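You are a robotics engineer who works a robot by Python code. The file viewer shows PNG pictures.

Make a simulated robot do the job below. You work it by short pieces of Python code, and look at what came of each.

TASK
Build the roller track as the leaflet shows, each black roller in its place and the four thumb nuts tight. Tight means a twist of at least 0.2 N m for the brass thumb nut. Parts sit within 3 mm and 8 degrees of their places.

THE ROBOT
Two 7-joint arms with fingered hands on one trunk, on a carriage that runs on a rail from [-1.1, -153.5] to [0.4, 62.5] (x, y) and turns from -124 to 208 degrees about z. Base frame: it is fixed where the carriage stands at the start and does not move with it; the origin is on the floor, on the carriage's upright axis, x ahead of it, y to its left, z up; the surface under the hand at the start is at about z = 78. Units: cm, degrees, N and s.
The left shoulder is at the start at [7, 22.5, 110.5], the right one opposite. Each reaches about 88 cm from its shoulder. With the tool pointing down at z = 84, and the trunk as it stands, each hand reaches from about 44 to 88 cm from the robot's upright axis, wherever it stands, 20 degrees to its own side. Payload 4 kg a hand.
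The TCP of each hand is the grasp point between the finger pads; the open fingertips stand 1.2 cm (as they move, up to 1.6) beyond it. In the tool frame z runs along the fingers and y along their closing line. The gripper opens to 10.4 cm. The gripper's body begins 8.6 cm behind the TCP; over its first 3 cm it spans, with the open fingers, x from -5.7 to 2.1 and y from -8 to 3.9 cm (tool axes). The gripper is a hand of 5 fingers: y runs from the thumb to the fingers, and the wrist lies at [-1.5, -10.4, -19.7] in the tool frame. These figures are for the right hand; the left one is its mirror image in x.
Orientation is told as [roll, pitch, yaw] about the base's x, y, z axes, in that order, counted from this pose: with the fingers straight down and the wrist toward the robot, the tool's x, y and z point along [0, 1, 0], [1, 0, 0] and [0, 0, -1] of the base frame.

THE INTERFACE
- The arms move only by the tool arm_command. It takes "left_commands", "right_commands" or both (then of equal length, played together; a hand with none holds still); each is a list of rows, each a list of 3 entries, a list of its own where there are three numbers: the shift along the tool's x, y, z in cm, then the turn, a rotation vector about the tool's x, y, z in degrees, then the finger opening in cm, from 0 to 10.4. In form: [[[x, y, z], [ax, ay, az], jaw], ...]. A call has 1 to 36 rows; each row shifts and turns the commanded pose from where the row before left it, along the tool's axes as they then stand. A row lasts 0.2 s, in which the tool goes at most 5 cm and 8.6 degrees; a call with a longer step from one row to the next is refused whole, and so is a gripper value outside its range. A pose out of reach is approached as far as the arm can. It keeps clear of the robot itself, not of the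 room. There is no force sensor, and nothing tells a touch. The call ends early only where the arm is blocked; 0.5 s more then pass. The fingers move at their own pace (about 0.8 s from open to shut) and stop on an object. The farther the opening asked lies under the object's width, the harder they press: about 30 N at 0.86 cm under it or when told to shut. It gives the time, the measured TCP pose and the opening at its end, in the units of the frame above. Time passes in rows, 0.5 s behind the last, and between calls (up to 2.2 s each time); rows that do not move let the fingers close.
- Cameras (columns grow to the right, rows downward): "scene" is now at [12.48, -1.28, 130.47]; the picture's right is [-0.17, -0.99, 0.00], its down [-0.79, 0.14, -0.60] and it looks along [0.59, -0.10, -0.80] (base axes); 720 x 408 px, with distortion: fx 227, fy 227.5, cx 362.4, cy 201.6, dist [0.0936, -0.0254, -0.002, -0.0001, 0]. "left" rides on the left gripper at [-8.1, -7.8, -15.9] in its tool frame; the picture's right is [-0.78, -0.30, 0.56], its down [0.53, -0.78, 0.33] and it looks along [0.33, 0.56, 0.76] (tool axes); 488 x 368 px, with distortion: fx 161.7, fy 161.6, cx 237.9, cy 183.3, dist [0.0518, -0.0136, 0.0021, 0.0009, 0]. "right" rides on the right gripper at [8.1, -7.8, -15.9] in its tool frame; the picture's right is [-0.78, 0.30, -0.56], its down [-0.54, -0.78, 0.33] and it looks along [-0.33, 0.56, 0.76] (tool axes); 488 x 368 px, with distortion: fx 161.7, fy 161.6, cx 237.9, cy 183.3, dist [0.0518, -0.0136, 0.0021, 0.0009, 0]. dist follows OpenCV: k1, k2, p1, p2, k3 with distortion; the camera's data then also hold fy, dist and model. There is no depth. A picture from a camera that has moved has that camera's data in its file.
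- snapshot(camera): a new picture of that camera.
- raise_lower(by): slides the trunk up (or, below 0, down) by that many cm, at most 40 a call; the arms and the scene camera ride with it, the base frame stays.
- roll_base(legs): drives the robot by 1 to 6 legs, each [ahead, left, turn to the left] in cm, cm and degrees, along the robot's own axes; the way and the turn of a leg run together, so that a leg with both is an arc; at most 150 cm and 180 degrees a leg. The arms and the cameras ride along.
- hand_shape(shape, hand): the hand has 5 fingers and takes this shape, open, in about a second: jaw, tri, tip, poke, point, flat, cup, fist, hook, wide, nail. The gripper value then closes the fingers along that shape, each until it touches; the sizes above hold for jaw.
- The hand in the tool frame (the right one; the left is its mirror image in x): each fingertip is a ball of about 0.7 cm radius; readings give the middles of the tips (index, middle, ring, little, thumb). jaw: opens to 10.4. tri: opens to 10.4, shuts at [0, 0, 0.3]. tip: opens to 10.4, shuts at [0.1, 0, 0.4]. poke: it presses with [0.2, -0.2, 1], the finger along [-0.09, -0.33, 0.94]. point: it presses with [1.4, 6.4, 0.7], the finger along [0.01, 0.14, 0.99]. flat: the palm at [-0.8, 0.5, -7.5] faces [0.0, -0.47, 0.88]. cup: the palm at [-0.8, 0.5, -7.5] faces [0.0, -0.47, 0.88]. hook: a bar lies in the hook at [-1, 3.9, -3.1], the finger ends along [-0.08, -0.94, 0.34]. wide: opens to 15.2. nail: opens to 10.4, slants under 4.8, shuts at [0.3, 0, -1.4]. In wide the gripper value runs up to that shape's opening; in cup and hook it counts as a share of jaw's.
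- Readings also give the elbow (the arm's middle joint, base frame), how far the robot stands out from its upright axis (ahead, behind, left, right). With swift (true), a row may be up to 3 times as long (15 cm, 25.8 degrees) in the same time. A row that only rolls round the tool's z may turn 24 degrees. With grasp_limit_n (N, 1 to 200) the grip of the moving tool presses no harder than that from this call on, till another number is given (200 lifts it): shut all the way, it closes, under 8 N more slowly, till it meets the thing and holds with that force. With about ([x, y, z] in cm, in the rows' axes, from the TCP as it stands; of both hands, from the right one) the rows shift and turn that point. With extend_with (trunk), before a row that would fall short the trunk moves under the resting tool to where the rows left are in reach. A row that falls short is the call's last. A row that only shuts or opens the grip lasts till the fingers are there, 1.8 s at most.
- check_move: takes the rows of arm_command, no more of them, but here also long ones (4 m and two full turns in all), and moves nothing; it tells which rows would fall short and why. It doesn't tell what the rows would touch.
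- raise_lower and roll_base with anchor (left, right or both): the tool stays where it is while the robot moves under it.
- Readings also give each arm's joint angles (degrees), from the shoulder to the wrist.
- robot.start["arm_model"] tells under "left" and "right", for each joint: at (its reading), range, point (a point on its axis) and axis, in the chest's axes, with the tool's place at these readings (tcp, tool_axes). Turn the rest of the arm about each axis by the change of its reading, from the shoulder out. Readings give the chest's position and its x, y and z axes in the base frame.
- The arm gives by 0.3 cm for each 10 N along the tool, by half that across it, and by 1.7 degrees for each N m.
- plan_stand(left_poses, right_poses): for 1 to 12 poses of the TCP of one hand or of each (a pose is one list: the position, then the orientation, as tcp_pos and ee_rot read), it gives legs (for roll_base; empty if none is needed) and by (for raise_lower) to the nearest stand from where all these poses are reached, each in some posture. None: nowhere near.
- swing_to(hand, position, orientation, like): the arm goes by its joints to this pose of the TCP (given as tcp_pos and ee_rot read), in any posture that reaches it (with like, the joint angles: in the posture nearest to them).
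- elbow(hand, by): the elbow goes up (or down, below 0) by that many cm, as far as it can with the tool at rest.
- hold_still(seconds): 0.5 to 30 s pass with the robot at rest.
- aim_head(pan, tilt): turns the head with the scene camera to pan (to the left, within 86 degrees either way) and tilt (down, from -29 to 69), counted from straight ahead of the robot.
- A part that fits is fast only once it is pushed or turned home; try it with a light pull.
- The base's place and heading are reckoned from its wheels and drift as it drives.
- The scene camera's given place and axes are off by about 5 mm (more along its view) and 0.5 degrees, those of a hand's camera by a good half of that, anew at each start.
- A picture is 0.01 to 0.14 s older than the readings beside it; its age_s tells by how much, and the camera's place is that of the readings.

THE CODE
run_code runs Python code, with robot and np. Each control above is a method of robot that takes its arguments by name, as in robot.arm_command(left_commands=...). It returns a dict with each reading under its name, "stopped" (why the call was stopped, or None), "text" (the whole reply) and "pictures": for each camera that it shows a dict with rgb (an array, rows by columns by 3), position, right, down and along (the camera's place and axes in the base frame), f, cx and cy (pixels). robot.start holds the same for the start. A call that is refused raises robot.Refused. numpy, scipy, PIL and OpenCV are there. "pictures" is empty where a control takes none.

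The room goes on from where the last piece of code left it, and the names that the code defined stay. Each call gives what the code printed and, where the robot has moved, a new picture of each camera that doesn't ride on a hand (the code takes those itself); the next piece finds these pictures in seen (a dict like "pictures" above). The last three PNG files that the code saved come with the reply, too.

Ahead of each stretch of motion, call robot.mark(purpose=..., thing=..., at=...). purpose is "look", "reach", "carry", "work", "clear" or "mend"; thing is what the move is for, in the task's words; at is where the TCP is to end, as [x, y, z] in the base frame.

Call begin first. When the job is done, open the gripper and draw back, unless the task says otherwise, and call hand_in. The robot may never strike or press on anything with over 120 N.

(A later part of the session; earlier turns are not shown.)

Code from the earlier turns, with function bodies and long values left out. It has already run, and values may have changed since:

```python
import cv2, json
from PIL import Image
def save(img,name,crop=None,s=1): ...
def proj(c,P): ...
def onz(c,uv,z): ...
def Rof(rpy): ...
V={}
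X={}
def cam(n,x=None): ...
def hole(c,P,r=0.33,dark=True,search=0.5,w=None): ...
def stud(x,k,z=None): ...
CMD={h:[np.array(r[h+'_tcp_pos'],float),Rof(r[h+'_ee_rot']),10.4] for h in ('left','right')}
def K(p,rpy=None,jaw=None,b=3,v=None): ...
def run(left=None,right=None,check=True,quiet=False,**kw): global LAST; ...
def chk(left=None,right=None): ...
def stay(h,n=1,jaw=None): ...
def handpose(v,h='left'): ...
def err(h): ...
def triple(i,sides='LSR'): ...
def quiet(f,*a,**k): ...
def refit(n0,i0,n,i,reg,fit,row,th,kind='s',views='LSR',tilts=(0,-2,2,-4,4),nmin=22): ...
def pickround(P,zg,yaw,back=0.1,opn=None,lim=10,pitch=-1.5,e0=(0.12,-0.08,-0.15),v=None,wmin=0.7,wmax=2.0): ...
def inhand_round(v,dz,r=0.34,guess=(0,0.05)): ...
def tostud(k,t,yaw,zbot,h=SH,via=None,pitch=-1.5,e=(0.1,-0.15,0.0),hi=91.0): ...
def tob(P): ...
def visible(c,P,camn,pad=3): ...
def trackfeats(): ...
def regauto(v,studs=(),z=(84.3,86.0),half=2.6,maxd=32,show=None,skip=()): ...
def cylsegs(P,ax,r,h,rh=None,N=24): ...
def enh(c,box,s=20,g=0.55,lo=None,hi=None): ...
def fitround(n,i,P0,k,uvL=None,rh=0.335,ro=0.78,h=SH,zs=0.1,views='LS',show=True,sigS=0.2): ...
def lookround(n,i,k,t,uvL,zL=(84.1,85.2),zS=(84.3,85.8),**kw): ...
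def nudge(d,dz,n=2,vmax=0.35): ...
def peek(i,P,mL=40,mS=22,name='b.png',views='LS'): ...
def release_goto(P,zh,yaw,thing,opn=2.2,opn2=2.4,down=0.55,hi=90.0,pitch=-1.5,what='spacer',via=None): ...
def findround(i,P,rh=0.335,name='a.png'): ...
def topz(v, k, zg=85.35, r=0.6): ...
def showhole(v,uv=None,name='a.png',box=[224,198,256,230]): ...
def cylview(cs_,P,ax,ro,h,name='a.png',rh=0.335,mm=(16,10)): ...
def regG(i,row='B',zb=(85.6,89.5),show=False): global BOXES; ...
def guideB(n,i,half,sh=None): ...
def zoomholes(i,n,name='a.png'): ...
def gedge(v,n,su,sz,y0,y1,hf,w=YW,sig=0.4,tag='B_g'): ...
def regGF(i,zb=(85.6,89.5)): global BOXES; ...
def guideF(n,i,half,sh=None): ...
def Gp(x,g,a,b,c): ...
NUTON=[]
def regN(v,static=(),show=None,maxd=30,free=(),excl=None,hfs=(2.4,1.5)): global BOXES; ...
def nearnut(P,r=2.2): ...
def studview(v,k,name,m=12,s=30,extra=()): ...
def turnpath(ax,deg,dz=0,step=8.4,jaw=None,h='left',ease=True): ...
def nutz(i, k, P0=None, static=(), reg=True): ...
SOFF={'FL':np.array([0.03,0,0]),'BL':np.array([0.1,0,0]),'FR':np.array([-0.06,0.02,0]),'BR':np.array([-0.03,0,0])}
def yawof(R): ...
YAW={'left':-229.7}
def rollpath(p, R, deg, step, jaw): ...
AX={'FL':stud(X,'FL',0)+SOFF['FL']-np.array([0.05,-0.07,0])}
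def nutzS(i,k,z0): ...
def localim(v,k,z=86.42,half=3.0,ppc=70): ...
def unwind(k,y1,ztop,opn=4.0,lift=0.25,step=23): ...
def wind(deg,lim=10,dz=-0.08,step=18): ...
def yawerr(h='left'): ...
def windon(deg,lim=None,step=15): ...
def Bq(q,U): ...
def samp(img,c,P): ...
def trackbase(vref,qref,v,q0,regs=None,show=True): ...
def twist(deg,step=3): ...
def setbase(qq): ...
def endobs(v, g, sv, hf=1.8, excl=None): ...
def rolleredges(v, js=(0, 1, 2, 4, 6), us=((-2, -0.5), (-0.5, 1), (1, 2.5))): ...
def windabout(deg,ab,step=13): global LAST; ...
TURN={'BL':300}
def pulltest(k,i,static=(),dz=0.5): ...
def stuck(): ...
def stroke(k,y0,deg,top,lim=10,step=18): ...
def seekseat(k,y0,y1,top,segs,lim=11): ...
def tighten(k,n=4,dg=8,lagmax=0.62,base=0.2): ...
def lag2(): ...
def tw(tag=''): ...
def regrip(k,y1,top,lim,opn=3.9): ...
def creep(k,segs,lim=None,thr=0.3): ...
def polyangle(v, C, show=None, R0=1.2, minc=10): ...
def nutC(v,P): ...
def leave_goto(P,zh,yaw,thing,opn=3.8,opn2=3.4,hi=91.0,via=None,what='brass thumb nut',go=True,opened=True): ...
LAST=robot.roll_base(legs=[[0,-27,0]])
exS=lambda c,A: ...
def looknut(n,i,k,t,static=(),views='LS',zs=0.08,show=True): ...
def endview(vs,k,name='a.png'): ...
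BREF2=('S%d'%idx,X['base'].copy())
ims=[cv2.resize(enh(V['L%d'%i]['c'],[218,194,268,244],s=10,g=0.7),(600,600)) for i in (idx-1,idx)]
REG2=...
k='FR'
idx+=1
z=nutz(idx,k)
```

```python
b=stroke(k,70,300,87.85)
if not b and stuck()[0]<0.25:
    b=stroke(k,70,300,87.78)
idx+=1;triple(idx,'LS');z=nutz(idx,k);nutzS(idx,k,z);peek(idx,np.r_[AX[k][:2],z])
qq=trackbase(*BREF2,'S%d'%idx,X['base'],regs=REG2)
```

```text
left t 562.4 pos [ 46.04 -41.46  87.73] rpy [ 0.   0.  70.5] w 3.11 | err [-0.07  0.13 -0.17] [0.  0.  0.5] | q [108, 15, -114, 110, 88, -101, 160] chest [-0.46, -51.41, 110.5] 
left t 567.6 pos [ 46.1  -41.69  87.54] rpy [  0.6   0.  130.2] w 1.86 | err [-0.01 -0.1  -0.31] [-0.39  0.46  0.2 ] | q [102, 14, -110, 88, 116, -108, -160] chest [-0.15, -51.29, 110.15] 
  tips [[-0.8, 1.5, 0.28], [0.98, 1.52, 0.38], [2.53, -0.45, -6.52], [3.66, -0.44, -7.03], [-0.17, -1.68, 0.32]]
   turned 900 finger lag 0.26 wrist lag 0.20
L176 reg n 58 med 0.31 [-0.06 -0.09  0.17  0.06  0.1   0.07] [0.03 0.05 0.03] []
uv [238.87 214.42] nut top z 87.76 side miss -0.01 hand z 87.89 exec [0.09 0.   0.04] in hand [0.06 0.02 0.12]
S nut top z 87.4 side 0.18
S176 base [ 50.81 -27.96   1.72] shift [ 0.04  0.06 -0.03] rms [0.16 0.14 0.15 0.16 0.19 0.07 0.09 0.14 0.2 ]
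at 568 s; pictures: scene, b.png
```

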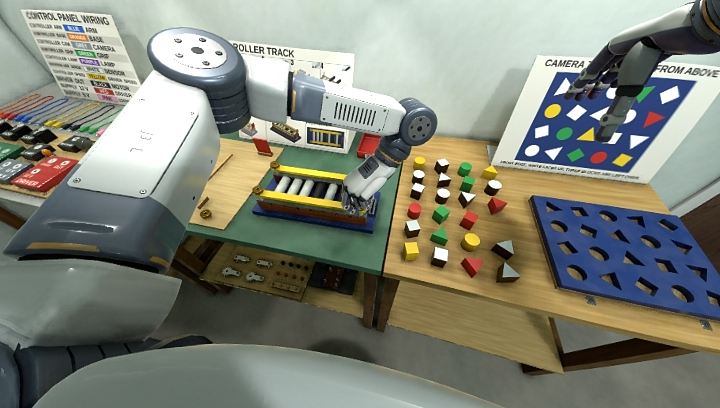

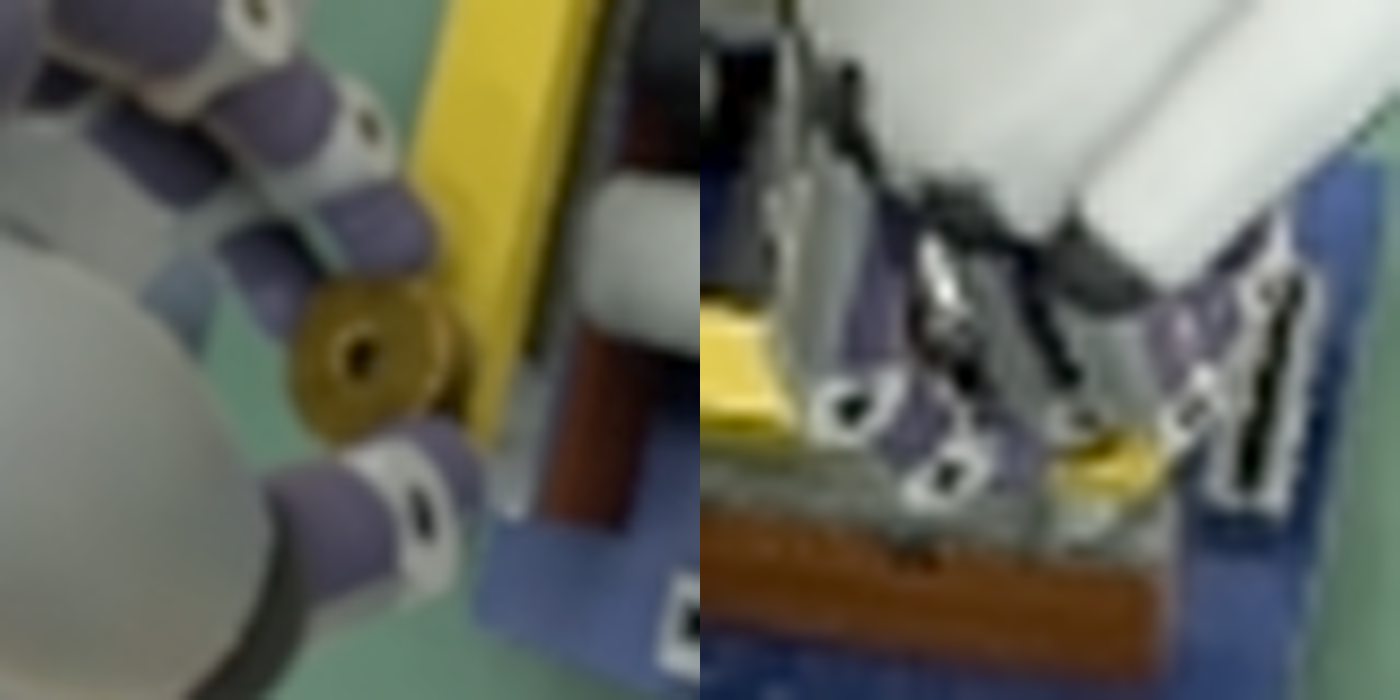

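```python
b=seekseat(k,70,-230,87.78,[180,120],lim=10)
idx+=1;triple(idx,'LS');z=nutz(idx,k);nutzS(idx,k,z);peek(idx,np.r_[AX[k][:2],z])
qq=trackbase(*BREF2,'S%d'%idx,X['base'],regs=REG2);print(YAW,TURN)
```

```text
left t 573.1 pos [ 46.07 -41.68  87.5 ] rpy [-0.1  0.3 70.2] w 3.15 | err [-0.04 -0.09 -0.33] [-0.32  0.01  0.2 ] | q [107, 15, -114, 110, 87, -101, 160] chest [-0.44, -51.37, 110.42] 
left t 577.1 pos [ 46.02 -41.53  87.68] rpy [   0.    -0.3 -109.9] w 1.87 | err [-0.09  0.06 -0.1 ] [-0.28  0.1   0.1 ] | q [95, 43, -102, 101, 126, -61, -64] chest [-0.42, -51.38, 110.56] 
  tips [[-0.77, 1.43, 0.43], [0.87, 1.41, 0.36], [2.5, -0.48, -6.54], [3.71, -0.48, -6.99], [0.0, -1.82, 0.27]]
   turned 1080 finger lag 0.05 wrist lag 0.10
left t 579.7 pos [ 46.02 -41.55  87.68] rpy [  0.4   0.1 130. ] w 1.73 | err [-0.09  0.04 -0.1 ] [-0.33  0.24 -0.  ] | q [100, 14, -108, 88, 114, -110, -159] chest [-0.38, -51.37, 110.06] 
  tips [[-0.91, 1.59, 0.37], [0.87, 1.41, 0.36], [2.5, -0.48, -6.54], [3.71, -0.48, -6.99], [-0.11, -1.74, 0.28]]
   turned 1200 finger lag 0.09 wrist lag -0.00
L177 reg n 61 med 0.36 [-0.    0.03  0.11 -0.05  0.01  0.12] [0.03 0.04 0.03] []
uv [239.62 214.31] nut top z 87.71 side miss -0.03 hand z 87.78 exec [ 0.05 -0.1   0.  ] in hand [-0.05  0.09  0.07]
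S nut top z 87.3 side 0.21
S177 base [ 50.8  -27.95   1.73] shift [ 0.03  0.07 -0.02] rms [0.16 0.14 0.14 0.16 0.18 0.08 0.1  0.15 0.21]
{'left': -230} {'BL': 1619, 'FR': 1200}
at 580 s; pictures: scene, b.png
```

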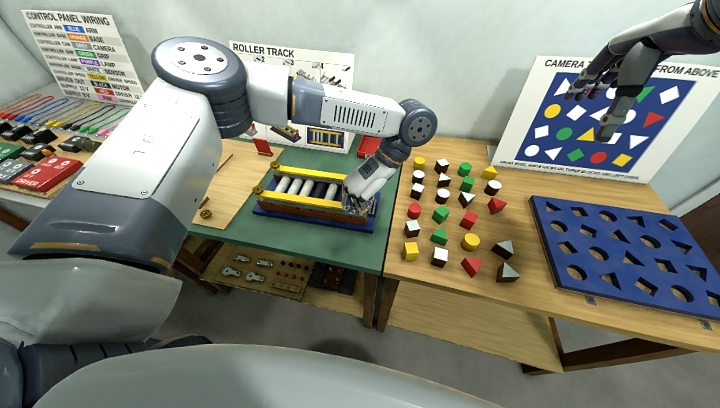

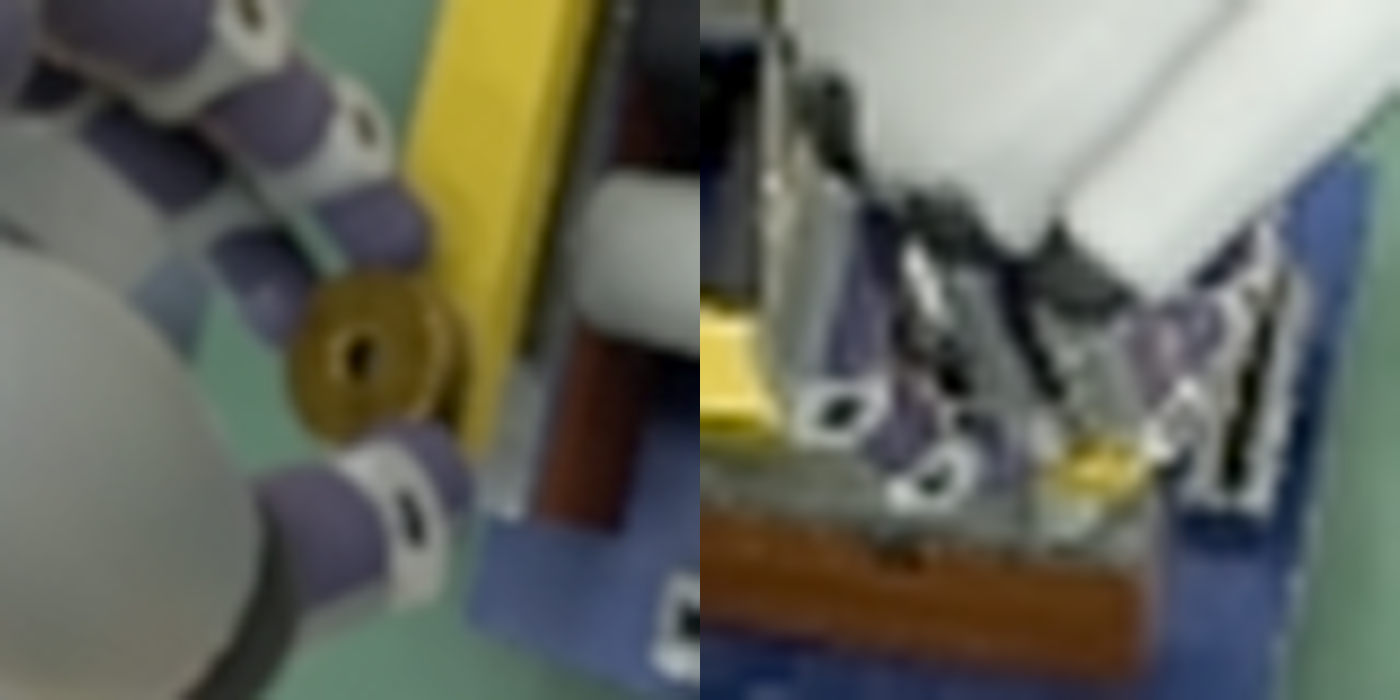

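```python
b=seekseat(k,70,-230,87.72,[120,90,90],lim=11)
idx+=1;triple(idx,'LS');z=nutz(idx,k);nutzS(idx,k,z);peek(idx,np.r_[AX[k][:2],z])
qq=trackbase(*BREF2,'S%d'%idx,X['base'],regs=REG2);print(b,YAW,TURN)
```

```text
left t 585.2 pos [ 46.05 -41.51  87.68] rpy [-0.1  0.2 70.2] w 3.35 | err [-0.06  0.08 -0.09] [-0.22 -0.03  0.2 ] | q [108, 15, -114, 110, 88, -101, 160] chest [-0.43, -51.33, 110.32] 
left t 588.3 pos [ 46.05 -41.5   87.65] rpy [ -0.4  -0.2 -49.8] w 1.58 | err [-0.06  0.09 -0.07] [-0.41  0.18  0.2 ] | q [113, 47, -123, 124, 72, -35, 36] chest [-0.45, -51.31, 110.42] 
  tips [[-0.95, 1.38, 0.4], [0.89, 1.61, 0.44], [2.45, -0.39, -6.61], [3.66, -0.49, -7.07], [-0.06, -1.66, 0.32]]
   turned 1320 finger lag 0.03 wrist lag 0.20
left t 590.2 pos [ 46.12 -41.61  87.59] rpy [   0.1   -0.7 -139.9] w 1.59 | err [ 0.01 -0.02 -0.13] [-0.53  0.47  0.1 ] | q [93, 34, -100, 90, 130, -80, -91] chest [-0.35, -51.39, 110.62] 
  tips [[-0.95, 1.38, 0.4], [0.83, 1.54, 0.35], [2.45, -0.39, -6.61], [3.66, -0.49, -7.07], [-0.23, -1.64, 0.26]]
   turned 1410 finger lag 0.17 wrist lag 0.10
left t 592.2 pos [ 46.15 -41.62  87.58] rpy [  0.8   0.  130.4] w 1.66 | err [ 0.04 -0.03 -0.14] [-0.52  0.61  0.4 ] | q [101, 14, -109, 87, 115, -109, -160] chest [-0.37, -51.33, 110.31] 
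  tips [[-0.95, 1.52, 0.49], [0.83, 1.54, 0.35], [2.45, -0.39, -6.61], [3.66, -0.49, -7.07], [-0.23, -1.64, 0.26]]
   turned 1500 finger lag 0.17 wrist lag 0.40
L178 reg n 58 med 0.33 [0.03 0.05 0.13 0.02 0.02 0.14] [0.03 0.05 0.03] []
uv [238.97 214.35] nut top z 87.66 side miss 0.01 hand z 87.73 exec [ 0.12 -0.11  0.01] in hand [0.02 0.12 0.07]
S nut top z 87.31 side 0.12
S178 base [ 50.8  -27.96   1.72] shift [ 0.03  0.06 -0.03] rms [0.13 0.1  0.1  0.1  0.11 0.07 0.09 0.12 0.17]
False {'left': -230} {'BL': 1619, 'FR': 1500}
at 592 s; pictures: scene, b.png
```

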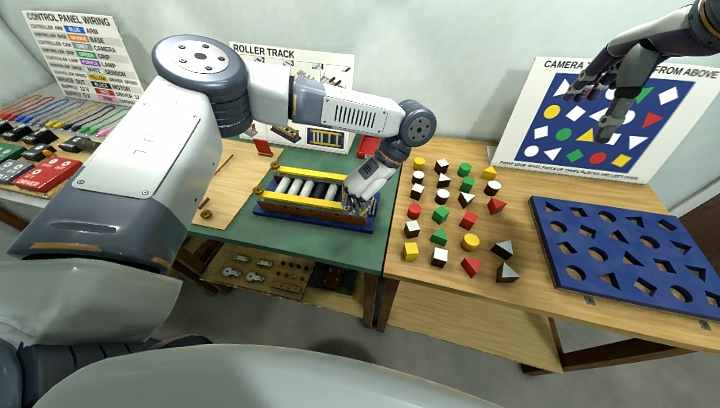

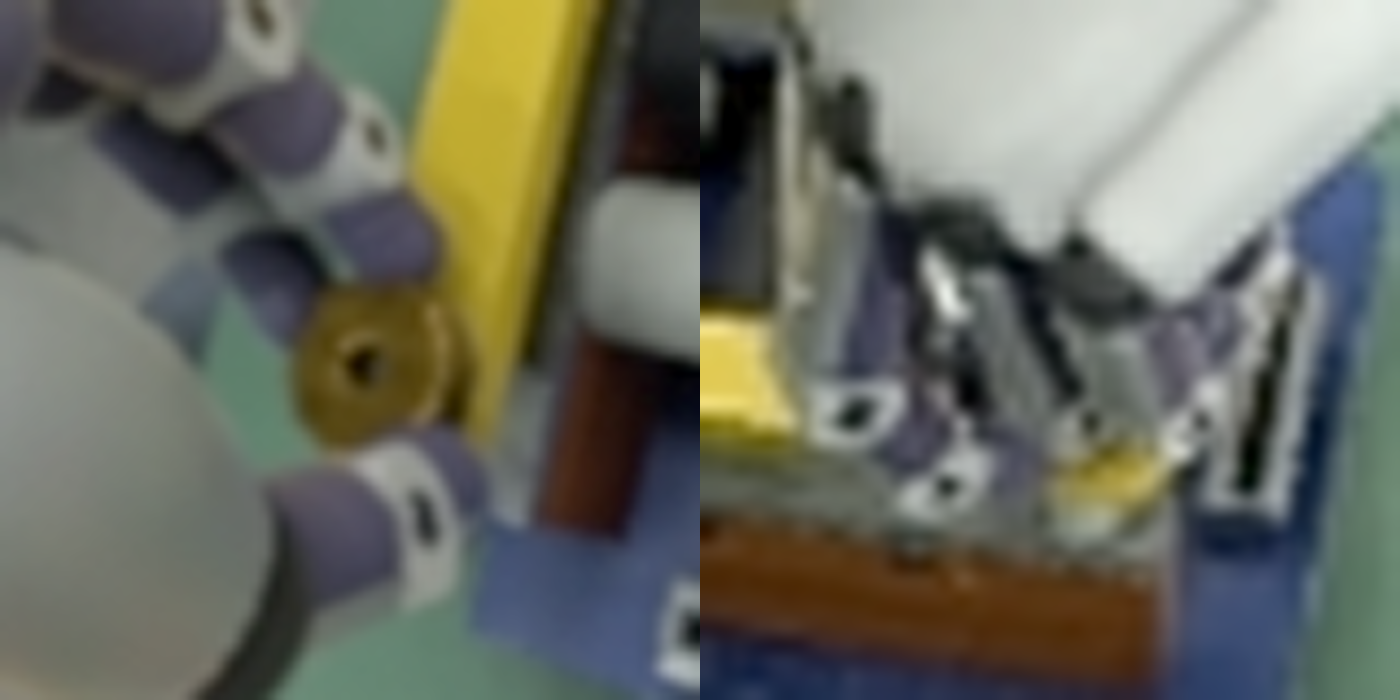

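```python
b0=regrip(k,70,87.6,14)
b=creep(k,[45,36,36,36,36])
idx+=1;triple(idx,'LS');z=nutz(idx,k);nutzS(idx,k,z);peek(idx,np.r_[AX[k][:2],z])
qq=trackbase(*BREF2,'S%d'%idx,X['base'],regs=REG2);print(b,YAW,TURN)
```

```text
free yaw 70 lag -0.09 (0.20) fing 0.07 err [-0.06 -0.16 -0.14] w 2.93 idx [-0.84, 2.23, 0.35] mid [0.99, 2.17, 0.43] th [0.01, -2.29, 0.37]
grip yaw 70 lag -0.09 (0.10) fing -0.08 err [-0.04 -0.13 -0.16] w 1.88 idx [-0.98, 1.61, 0.52] mid [0.91, 1.49, 0.46] th [0.05, -1.63, 0.11]
1545 yaw 25 lag 0.28 (0.50) fing 0.20 err [-0.1   0.03 -0.15] w 1.88 idx [-0.98, 1.61, 0.52] mid [0.96, 1.54, 0.38] th [-0.21, -1.59, 0.22]
1581 yaw -11 lag 0.30 (0.60) fing 0.19 err [ 0.03  0.19 -0.1 ] w 1.87 idx [-0.9, 1.5, 0.37] mid [0.86, 1.37, 0.32] th [-0.21, -1.59, 0.22]
1617 yaw -47 lag -0.16 (-0.00) fing 0.53 err [-0.34 -0.36 -0.12] w 1.73 idx [-0.77, 1.14, 0.34] mid [0.76, 1.6, 0.4] th [-0.53, -1.52, 0.19]
L179 reg n 16 med 0.43 [ 0.06  0.04  0.01  0.02 -0.05 -0.03] [0.05 0.07 0.06] []
uv [240.09 219.18] nut top z 86.86 side miss 0.0 hand z 87.61 exec [-0.21 -0.37 -0.09] in hand [ 0.41 -0.09  0.75]
S nut top z 87.1 side 0.34
S179 base [ 50.86 -27.97   1.95] shift [0.09 0.05 0.2 ] rms [0.41 0.1  0.1  1.43 1.34 0.09 0.05 0.2  0.29]
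True {'left': -47} {'BL': 1619, 'FR': 1617}
at 605 s; pictures: scene, b.png
```

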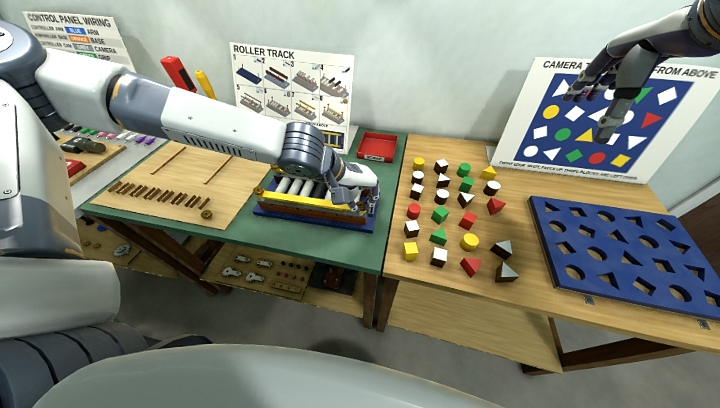

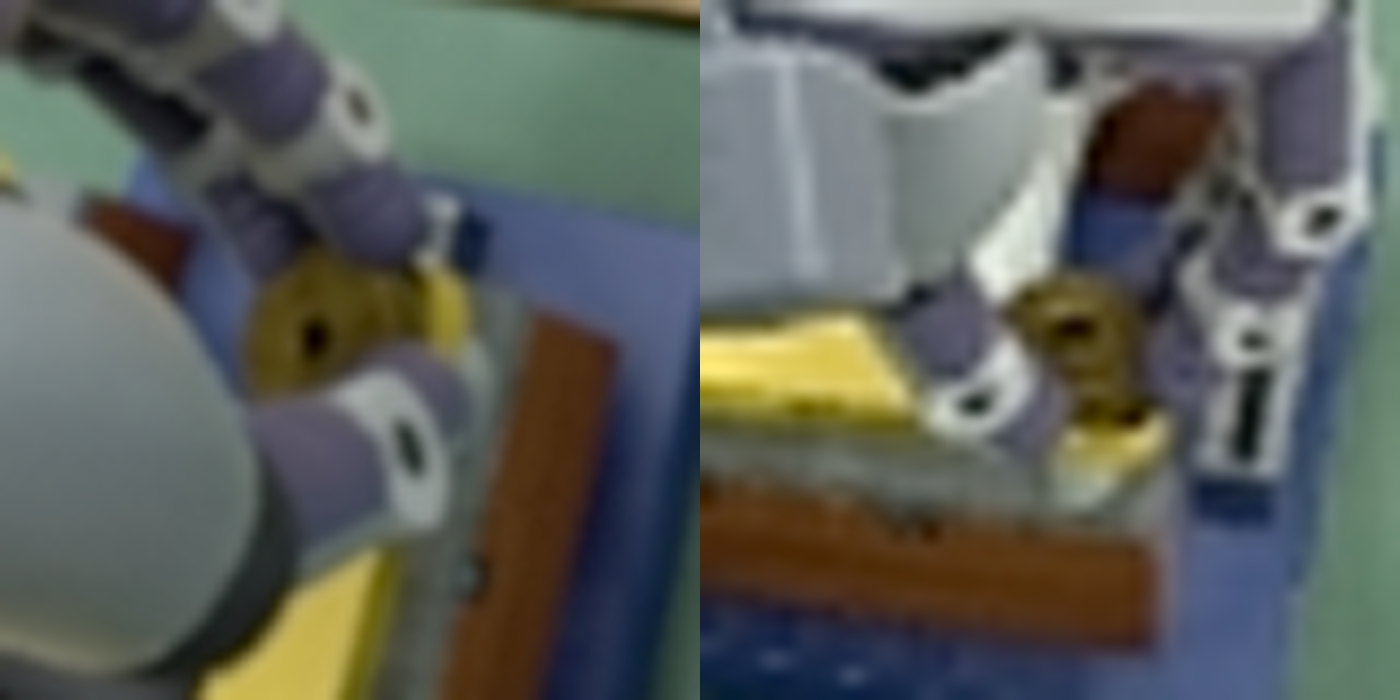

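```python
def regrip_open(k,y1,top,opn=3.9):
    R0=Rof([0,0,YAW['left']]);p0=CMD['left'][0].copy();pA=np.r_[AX[k][:2],top+0.1]
    ps=[(p0,CMD['left'][1],opn),(pA,R0,opn)]+rollpath(pA,R0,y1+6-YAW['left'],20,opn);R1=ps[-1][1]
    ps+=[(pA,R1,3.4)]+rollpath(pA,R1,-6,3,3.4)
    assert 'every row is in reach' in quiet(chk,ps)
    run(ps,quiet=True);YAW['left']=y1;tw('free');return lag2()
b0=regrip_open(k,-25,87.6)
idx+=1;triple(idx,'LS');P=np.r_[AX[k][:2],87.6];v='L%d'%idx
z=nutz(idx,k);C=nutC(v,P);print(C,polyangle(v,C));peek(idx,P)
```

```text
free yaw -25 lag -0.09 (0.10) fing 0.00 err [ 0.03 -0.16 -0.15] w 3.5 idx [-0.89, 2.46, 0.35] mid [0.93, 2.37, 0.36] th [0.02, -2.45, 0.28]
L180 reg n 25 med 0.76 [ 0.12  0.12 -0.03  0.11 -0.03  0.02] [0.05 0.05 0.07] []
uv [237.56 213.72] nut top z 87.89 side miss -0.09 hand z 87.66 exec [-0.03 -0.01 -0.04] in hand [-0.06  0.13 -0.22]
[ 46.39 -41.62  87.6 ] (np.float64(18.1), 0.0066, 0.0068, 77)
at 608 s; pictures: scene, b.png
```

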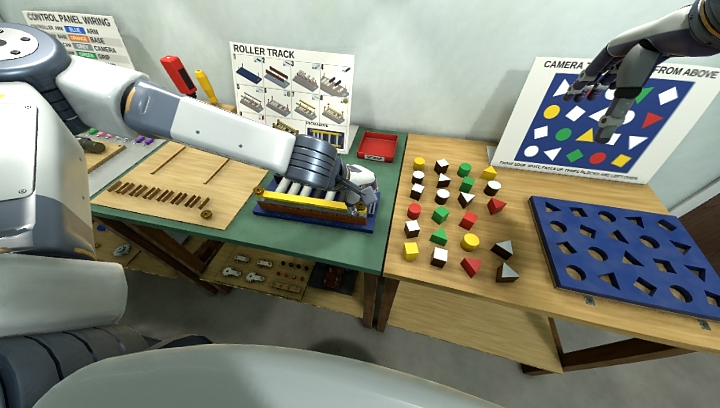

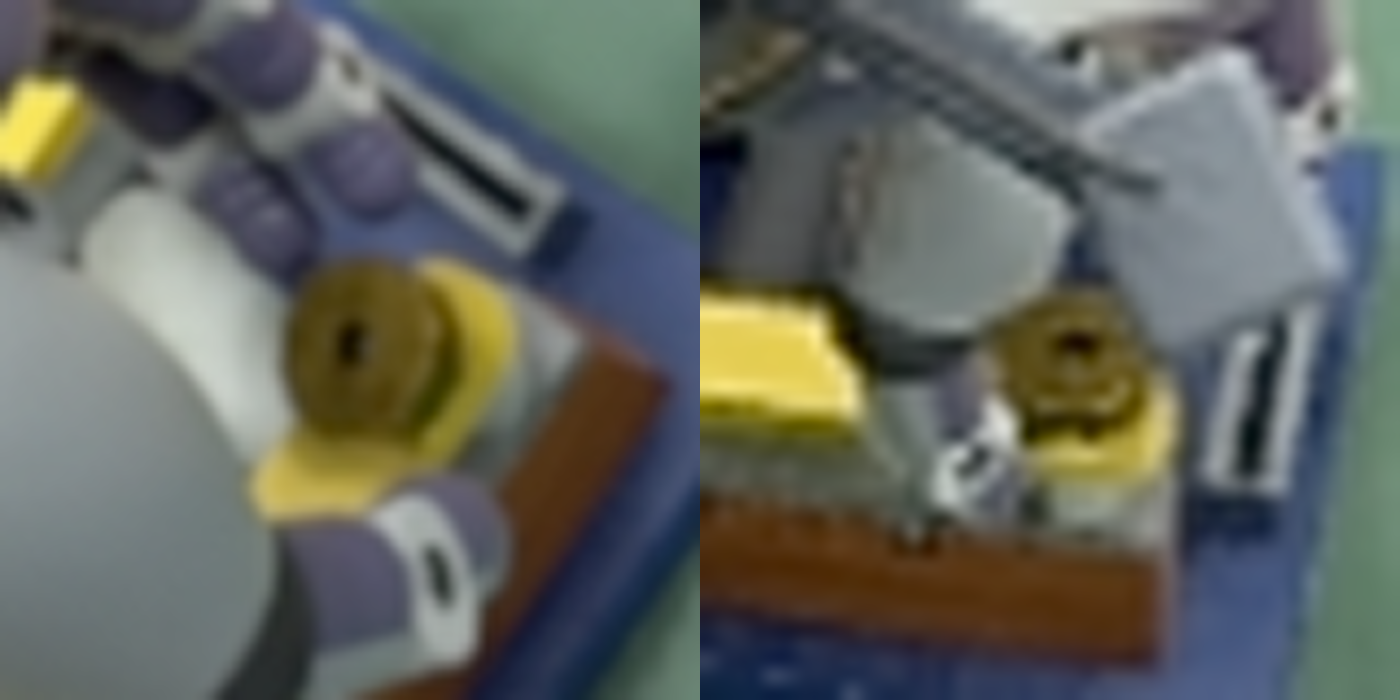

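```python
run(stay('left',1,0.0),grasp_limit_n=30,quiet=True);tw('grip');g0=lag2()
for j in range(5):
    twist(6,6)
    lag,b=stuck()
    if lag>0.42 or np.hypot(*err('left')[:2])>0.38 or lag2()-b0>0.75: break
print('torque est',(lag2()-b0)/1.7)
```

```text
grip yaw -25 lag -0.05 (0.20) fing 0.25 err [-0.18 -0.22 -0.19] w 1.84 idx [-0.82, 1.59, 0.34] mid [1.01, 1.62, 0.31] th [-0.15, -1.41, 0.18]
 yaw -31 lag 0.27 (0.50) fing 0.31 err [-0.16 -0.27 -0.19] w 1.56 idx [-0.96, 1.16, 0.26] mid [1.01, 1.62, 0.31] th [-0.28, -1.31, 0.22]
 yaw -37 lag 0.32 (0.50) fing 0.57 err [-0.12 -0.29 -0.18] w 1.56 idx [-0.79, 1.16, 0.3] mid [1.01, 1.62, 0.31] th [-0.46, -1.36, 0.17]
torque est 0.24095708097034607
at 611 s; pictures: scene
```

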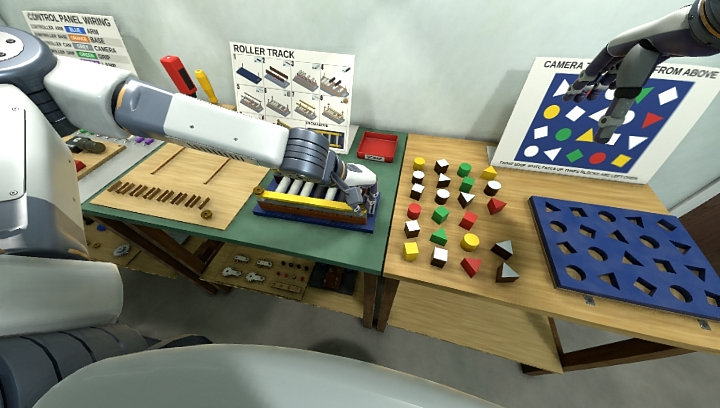

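```python
l1=lag2();run(stay('left',1,3.4),quiet=True);tw('open');print('spring-back torque',(l1-lag2())/1.7)
idx+=1;triple(idx,'LS');v='L%d'%idx
z=nutz(idx,k);C=nutC(v,P);print(C,polyangle(v,C));peek(idx,P)
p_,R_=handpose(v);print('nut in hand',R_.T@(C-p_),'hand',p_,CMD['left'][0])
p_,R_=handpose('L180');C0=nutC('L180',P);print('before',R_.T@(C0-p_),p_)
qq=trackbase(*BREF2,'S%d'%idx,X['base'],regs=REG2)
```

```text
open yaw -37 lag 0.16 (0.40) fing 0.18 err [-0.06 -0.1  -0.19] w 3.58 idx [-0.73, 2.44, 0.31] mid [0.84, 2.44, 0.33] th [-0.13, -2.43, 0.3]
spring-back torque 0.09723539310709814
L181 reg n 21 med 0.49 [ 0.02  0.   -0.09  0.02 -0.04 -0.06] [0.05 0.05 0.06] []
uv [237.93 214.99] nut top z 87.87 side miss -0.03 hand z 87.67 exec [ 0.05 -0.12 -0.03] in hand [ 0.04 -0.05 -0.19]
[ 46.34 -41.62  87.6 ] (np.float64(27.1), 0.0037, 0.0068, 77)
nut in hand [0.18 0.08 0.07] hand [ 46.16 -41.71  87.67] [ 46.11 -41.59  87.7 ]
before [0.11 0.29 0.06] [ 46.08 -41.6   87.66]
S181 base [ 50.86 -27.97   1.92] shift [0.09 0.05 0.17] rms [0.1  0.1  0.08 1.39 1.54 0.1  0.05 0.21 0.22]
at 613 s; pictures: scene, b.png
```

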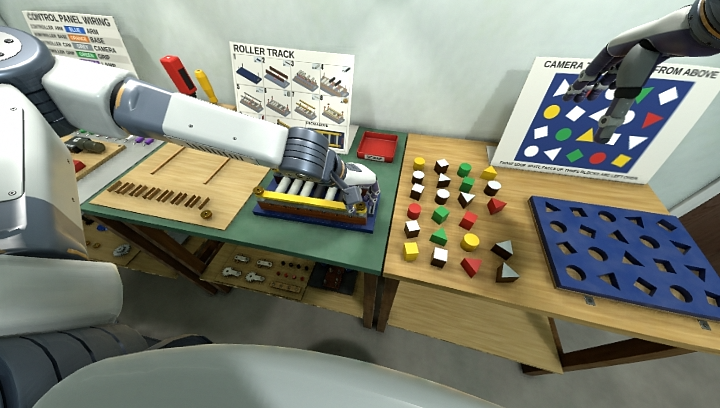

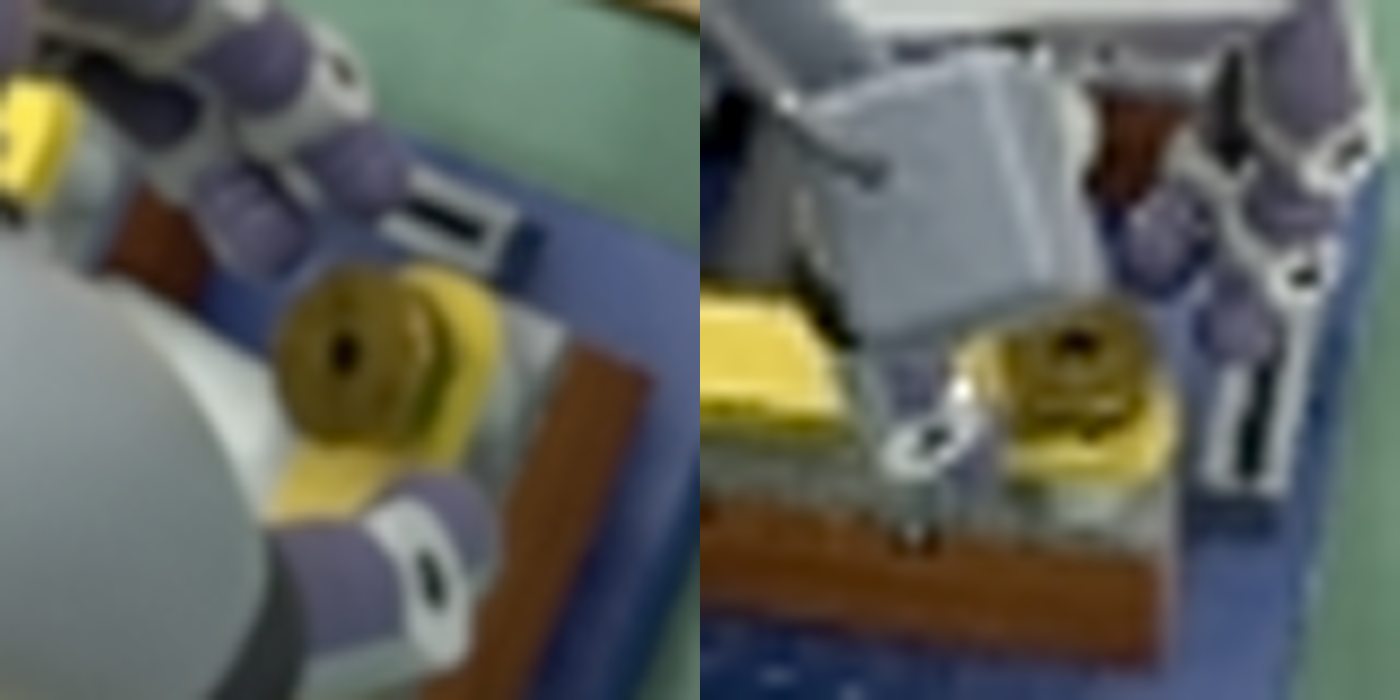

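```python
setbase([50.86,-27.97,1.92]);print(stud(X,k,0)+SOFF[k])
AX[k]=np.array([46.33,-41.43,0])
R_=CMD['left'][1];run([(np.r_[AX[k][:2],87.72],R_,3.0)],quiet=True);tw('free');b0=lag2()
run(stay('left',1,0.0),grasp_limit_n=30,quiet=True);tw('grip');g0=lag2()
for j in range(5):
    twist(6,6)
    lag,b=stuck()
    if lag>0.45 or np.hypot(*err('left')[:2])>0.38 or lag2()-b0>0.8: break
print('torque est',(lag2()-b0)/1.7)
```

```text
[ 46.27 -41.59   0.  ]
free yaw -37 lag 0.15 (0.40) fing 0.07 err [-0.07 -0.17  0.03] w 2.83 idx [-0.84, 2.0, 0.4] mid [0.9, 1.98, 0.3] th [-0.04, -1.99, 0.16]
grip yaw -37 lag 0.18 (0.40) fing -0.07 err [-0.09 -0.14 -0.01] w 1.56 idx [-0.99, 1.59, 0.31] mid [1.16, 1.24, 0.25] th [0.15, -1.48, 0.21]
 yaw -43 lag 0.07 (0.30) fing 0.08 err [-0.27 -0.12 -0.17] w 1.47 idx [-1.0, 1.47, 0.3] mid [1.16, 1.24, 0.25] th [0.0, -1.62, 0.14]
 yaw -49 lag -0.02 (0.20) fing 0.41 err [-0.23 -0.15 -0.18] w 1.51 idx [-0.79, 1.49, 0.28] mid [1.34, 1.09, 0.34] th [-0.13, -1.54, 0.19]
 yaw -55 lag 0.27 (0.50) fing 0.64 err [-0.21  0.03 -0.01] w 1.44 idx [-0.68, 1.66, 0.37] mid [1.34, 1.09, 0.34] th [-0.31, -1.49, 0.19]
torque est 0.07287395523414922
at 617 s; pictures: scene
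```

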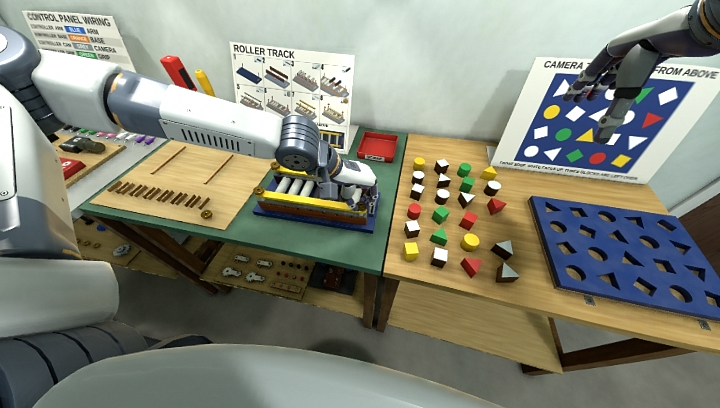

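```python
for j in range(3):
    twist(5,5)
    t=np.array(LAST['left_fingertips'])
    if t[4,1]>-1.2 or np.hypot(*(err('left')[:2]-[-0.07,-0.1]))>0.3 or lag2()-b0>0.8: break
print('torque est',(lag2()-b0)/1.7)
idx+=1;triple(idx,'LS');peek(idx,P)
qq=trackbase(*BREF2,'S%d'%idx,X['base'],regs=REG2)
```

```text
yaw -60 lag 0.16 (0.40) fing 0.67 err [-0.2   0.02 -0.02] w 1.46 idx [-0.56, 1.62, 0.4] mid [1.28, 1.05, 0.3] th [-0.31, -1.49, 0.19]
 yaw -65 lag 0.49 (0.70) fing 0.67 err [-0.04  0.   -0.09] w 1.45 idx [-0.56, 1.62, 0.4] mid [1.28, 1.05, 0.3] th [-0.31, -1.49, 0.19]
 yaw -70 lag 0.65 (0.90) fing 0.47 err [-0.03  0.03 -0.09] w 1.44 idx [-0.7, 1.64, 0.41] mid [1.28, 1.05, 0.3] th [-0.18, -1.45, 0.18]
torque est 0.29416509158985926
S182 base [ 50.84 -27.98   1.87] shift [0.07 0.04 0.12] rms [0.11 0.09 0.12 0.78 0.24 0.61 0.08 0.25 0.26]
at 619 s; pictures: scene, b.png
```

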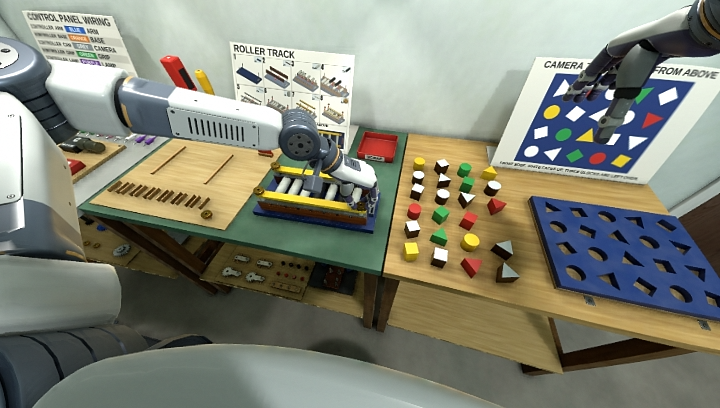

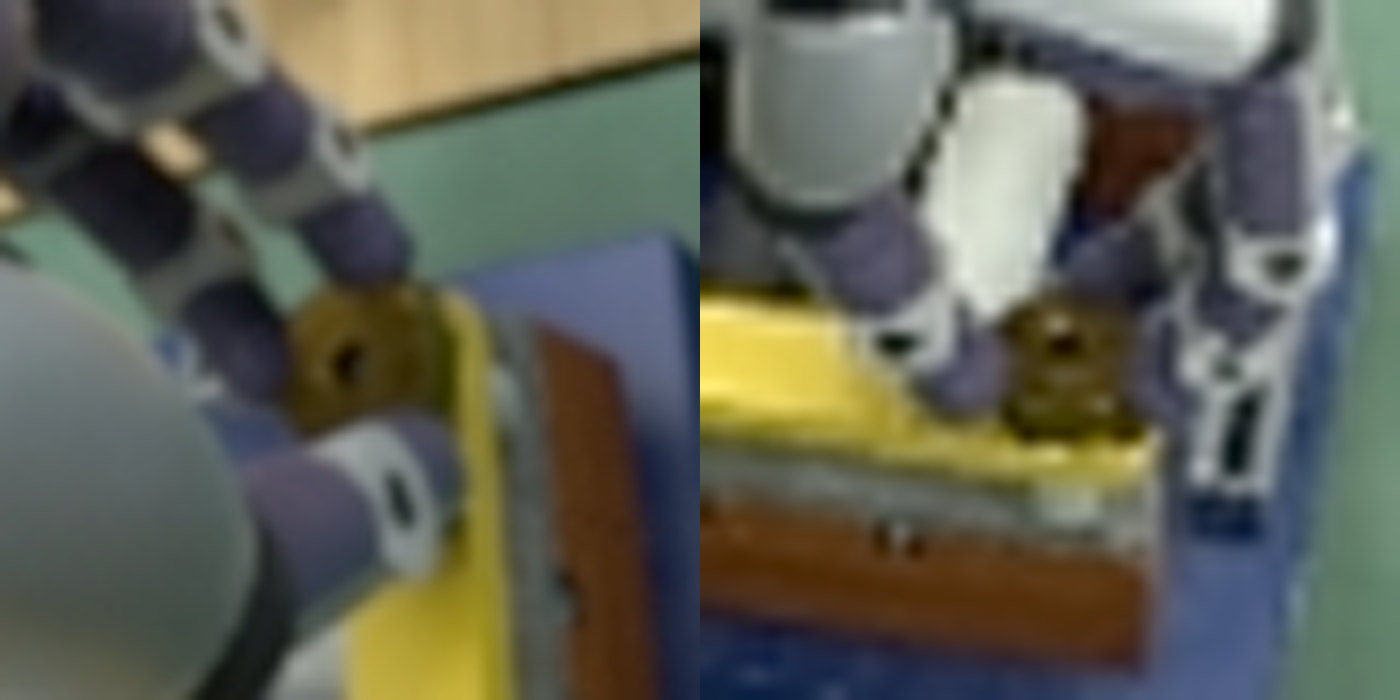

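```python
for j in range(3):
    twist(5,5)
    t=np.array(LAST['left_fingertips'])
    if t[4,1]>-1.2 or np.hypot(*(err('left')[:2]-[-0.07,-0.05]))>0.3 or lag2()-b0>0.8: break
print('torque est',(lag2()-b0)/1.7)
```

```text
yaw -75 lag 0.47 (0.70) fing 0.47 err [-0.01  0.02 -0.1 ] w 1.44 idx [-0.7, 1.64, 0.41] mid [1.28, 1.05, 0.3] th [-0.18, -1.45, 0.18]
 yaw -80 lag 0.56 (0.80) fing 0.47 err [ 0.    0.05 -0.1 ] w 1.43 idx [-0.7, 1.64, 0.41] mid [1.28, 1.05, 0.3] th [-0.18, -1.45, 0.18]
 yaw -85 lag 0.66 (0.90) fing 0.31 err [-0.02 -0.05 -0.12] w 1.39 idx [-1.02, 1.46, 0.3] mid [1.28, 1.05, 0.3] th [-0.18, -1.45, 0.18]
torque est 0.3001476456785849
at 620 s; pictures: scene
```

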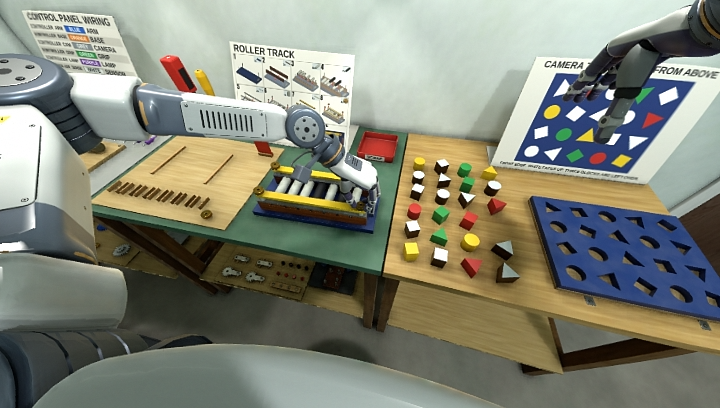

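```python
l1=lag2();robot.mark(purpose='clear',thing='third brass thumb nut',at=[46.3,-41.5,87.7])
run(stay('left',1,3.6),quiet=True);tw('open');print('spring-back torque',(l1-lag2())/1.7)
idx+=1;triple(idx,'LS');v='L%d'%idx
z=nutz(idx,k);C=nutC(v,P);print(C,polyangle(v,C));peek(idx,P);nutzS(idx,k,z)
p_,R_=handpose(v);print('nut in hand',R_.T@(C-p_),'hand',p_,CMD['left'][0])
qq=trackbase(*BREF2,'S%d'%idx,X['base'],regs=REG2)
```

```text
open yaw -85 lag -0.09 (0.10) fing 0.04 err [-0.07 -0.12 -0.12] w 3.86 idx [-0.87, 2.49, 0.36] mid [0.91, 2.55, 0.45] th [-0.02, -2.74, 0.29]
spring-back torque 0.4429371059655246
L183 reg n 26 med 0.57 [ 0.19  0.03 -0.05  0.01 -0.06 -0.03] [0.03 0.07 0.05] []
uv [239.44 215.01] nut top z 87.79 side miss 0.07 hand z 87.66 exec [ 0.1  -0.17 -0.06] in hand [-0.11 -0.08 -0.13]
[ 46.41 -41.62  87.6 ] (np.float64(2.8), 0.0061, 0.006, 76)
S nut top z 87.78 side -0.05
nut in hand [-0.03  0.02  0.06] hand [ 46.43 -41.6   87.66] [ 46.33 -41.43  87.72]
S183 base [ 50.86 -27.98   1.86] shift [0.09 0.04 0.11] rms [0.13 0.11 0.14 1.22 0.16 0.09 0.11 0.23 0.21]
at 622 s; pictures: scene, b.png
```

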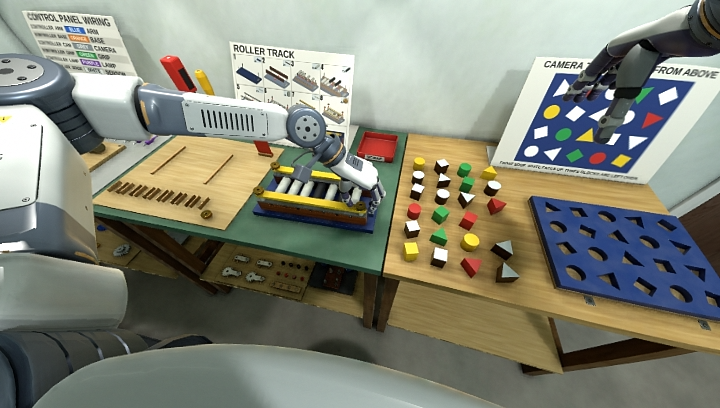

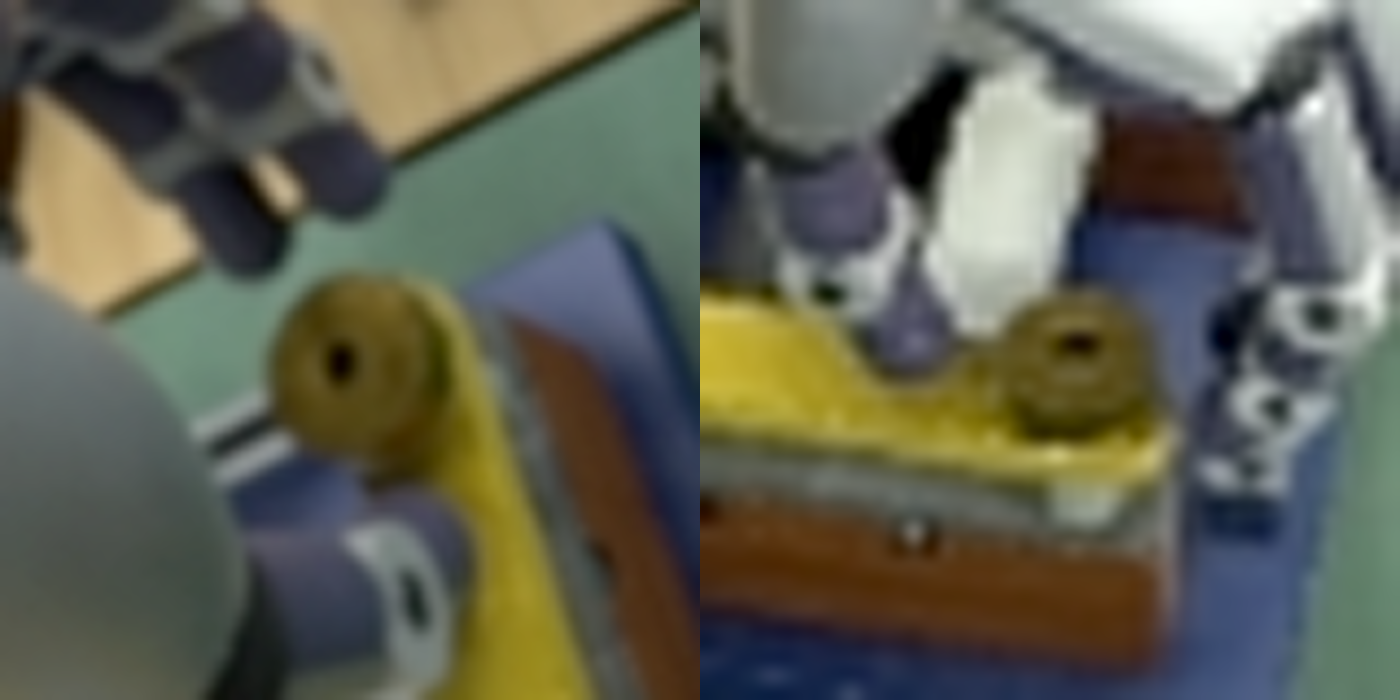

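```python
NUTON.append('FR');setbase([50.86,-27.98,1.87])
s=cam('S%d'%idx);n2=np.array([40.0,0.23,80.0]);print(proj(s,n2))
save(s['rgb'],'a.png',(160,170,250,240),10)
print([kk for kk in X if kk.startswith('n')],X.get('n2'))
print(onz(s,hole(s,n2,r=0.28,search=0.6),80.0))
for uv in [(198,203),(206,197),(189,203),(197,196)]: print(uv,onz(s,np.array(uv,float),79.2))
```

```text
[205.91 213.46]
['n1', 'n2', 'n3', 'n4'] [40.03  0.47 80.02]
[40.05  0.36 80.  ]
(198, 203) [43.26  5.47 79.2 ]
(206, 197) [45.74  4.8  79.2 ]
(189, 203) [42.73  7.83 79.2 ]
(197, 196) [45.53  7.47 79.2 ]
at 622 s; pictures: a.png
```

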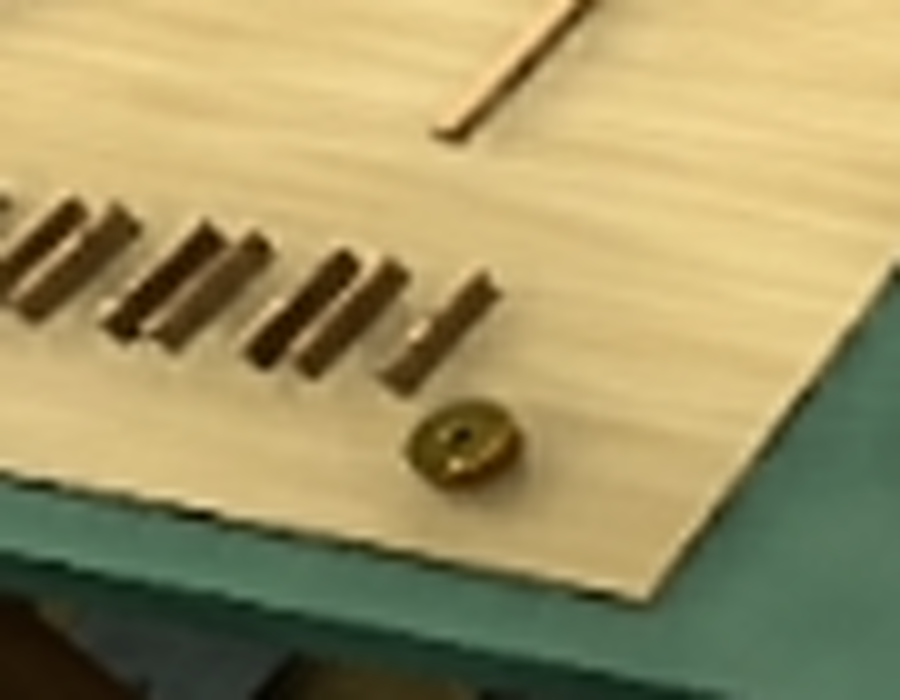

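```python
n2=np.array([40.04,0.35,80.02])
leave_goto(n2,82.5,15,'fourth brass thumb nut',via=[K([42.0,-16,92],[0,0,-20],3.6,b=5)])
idx+=1;Pn=findround(idx,n2,rh=0.28);print(Pn,handpose('L%d'%idx)[0],CMD['left'][0])
```

```text
19 rows: every row is in reach
left fingertips at the last pose, as now bent (base frame): [[42.4, 0.1, 81.9], [41.9, 1.8, 81.9], [38.5, 2.6, 88.0], [38.0, 3.7, 88.6], [37.1, -0.4, 82.0]]
left t 626.4 pos [39.59  0.22 82.31] rpy [-0.3 -0.1 15.2] w 3.58 | err [-0.4  -0.23 -0.29] [-0.26 -0.17  0.2 ] | q [119, 111, -127, 119, 58, -55, 33] chest [-0.32, -51.36, 110.26] 
old [40.04  0.35 80.02] L blob [40.02  0.4  80.02] L rim [40.02  0.31 80.02] 0.293 0.036 S [40.04  0.4  80.02]
[40.02  0.36 80.02] [39.59  0.26 82.34] [39.99  0.45 82.6 ]
at 626 s; pictures: scene, a.png
```

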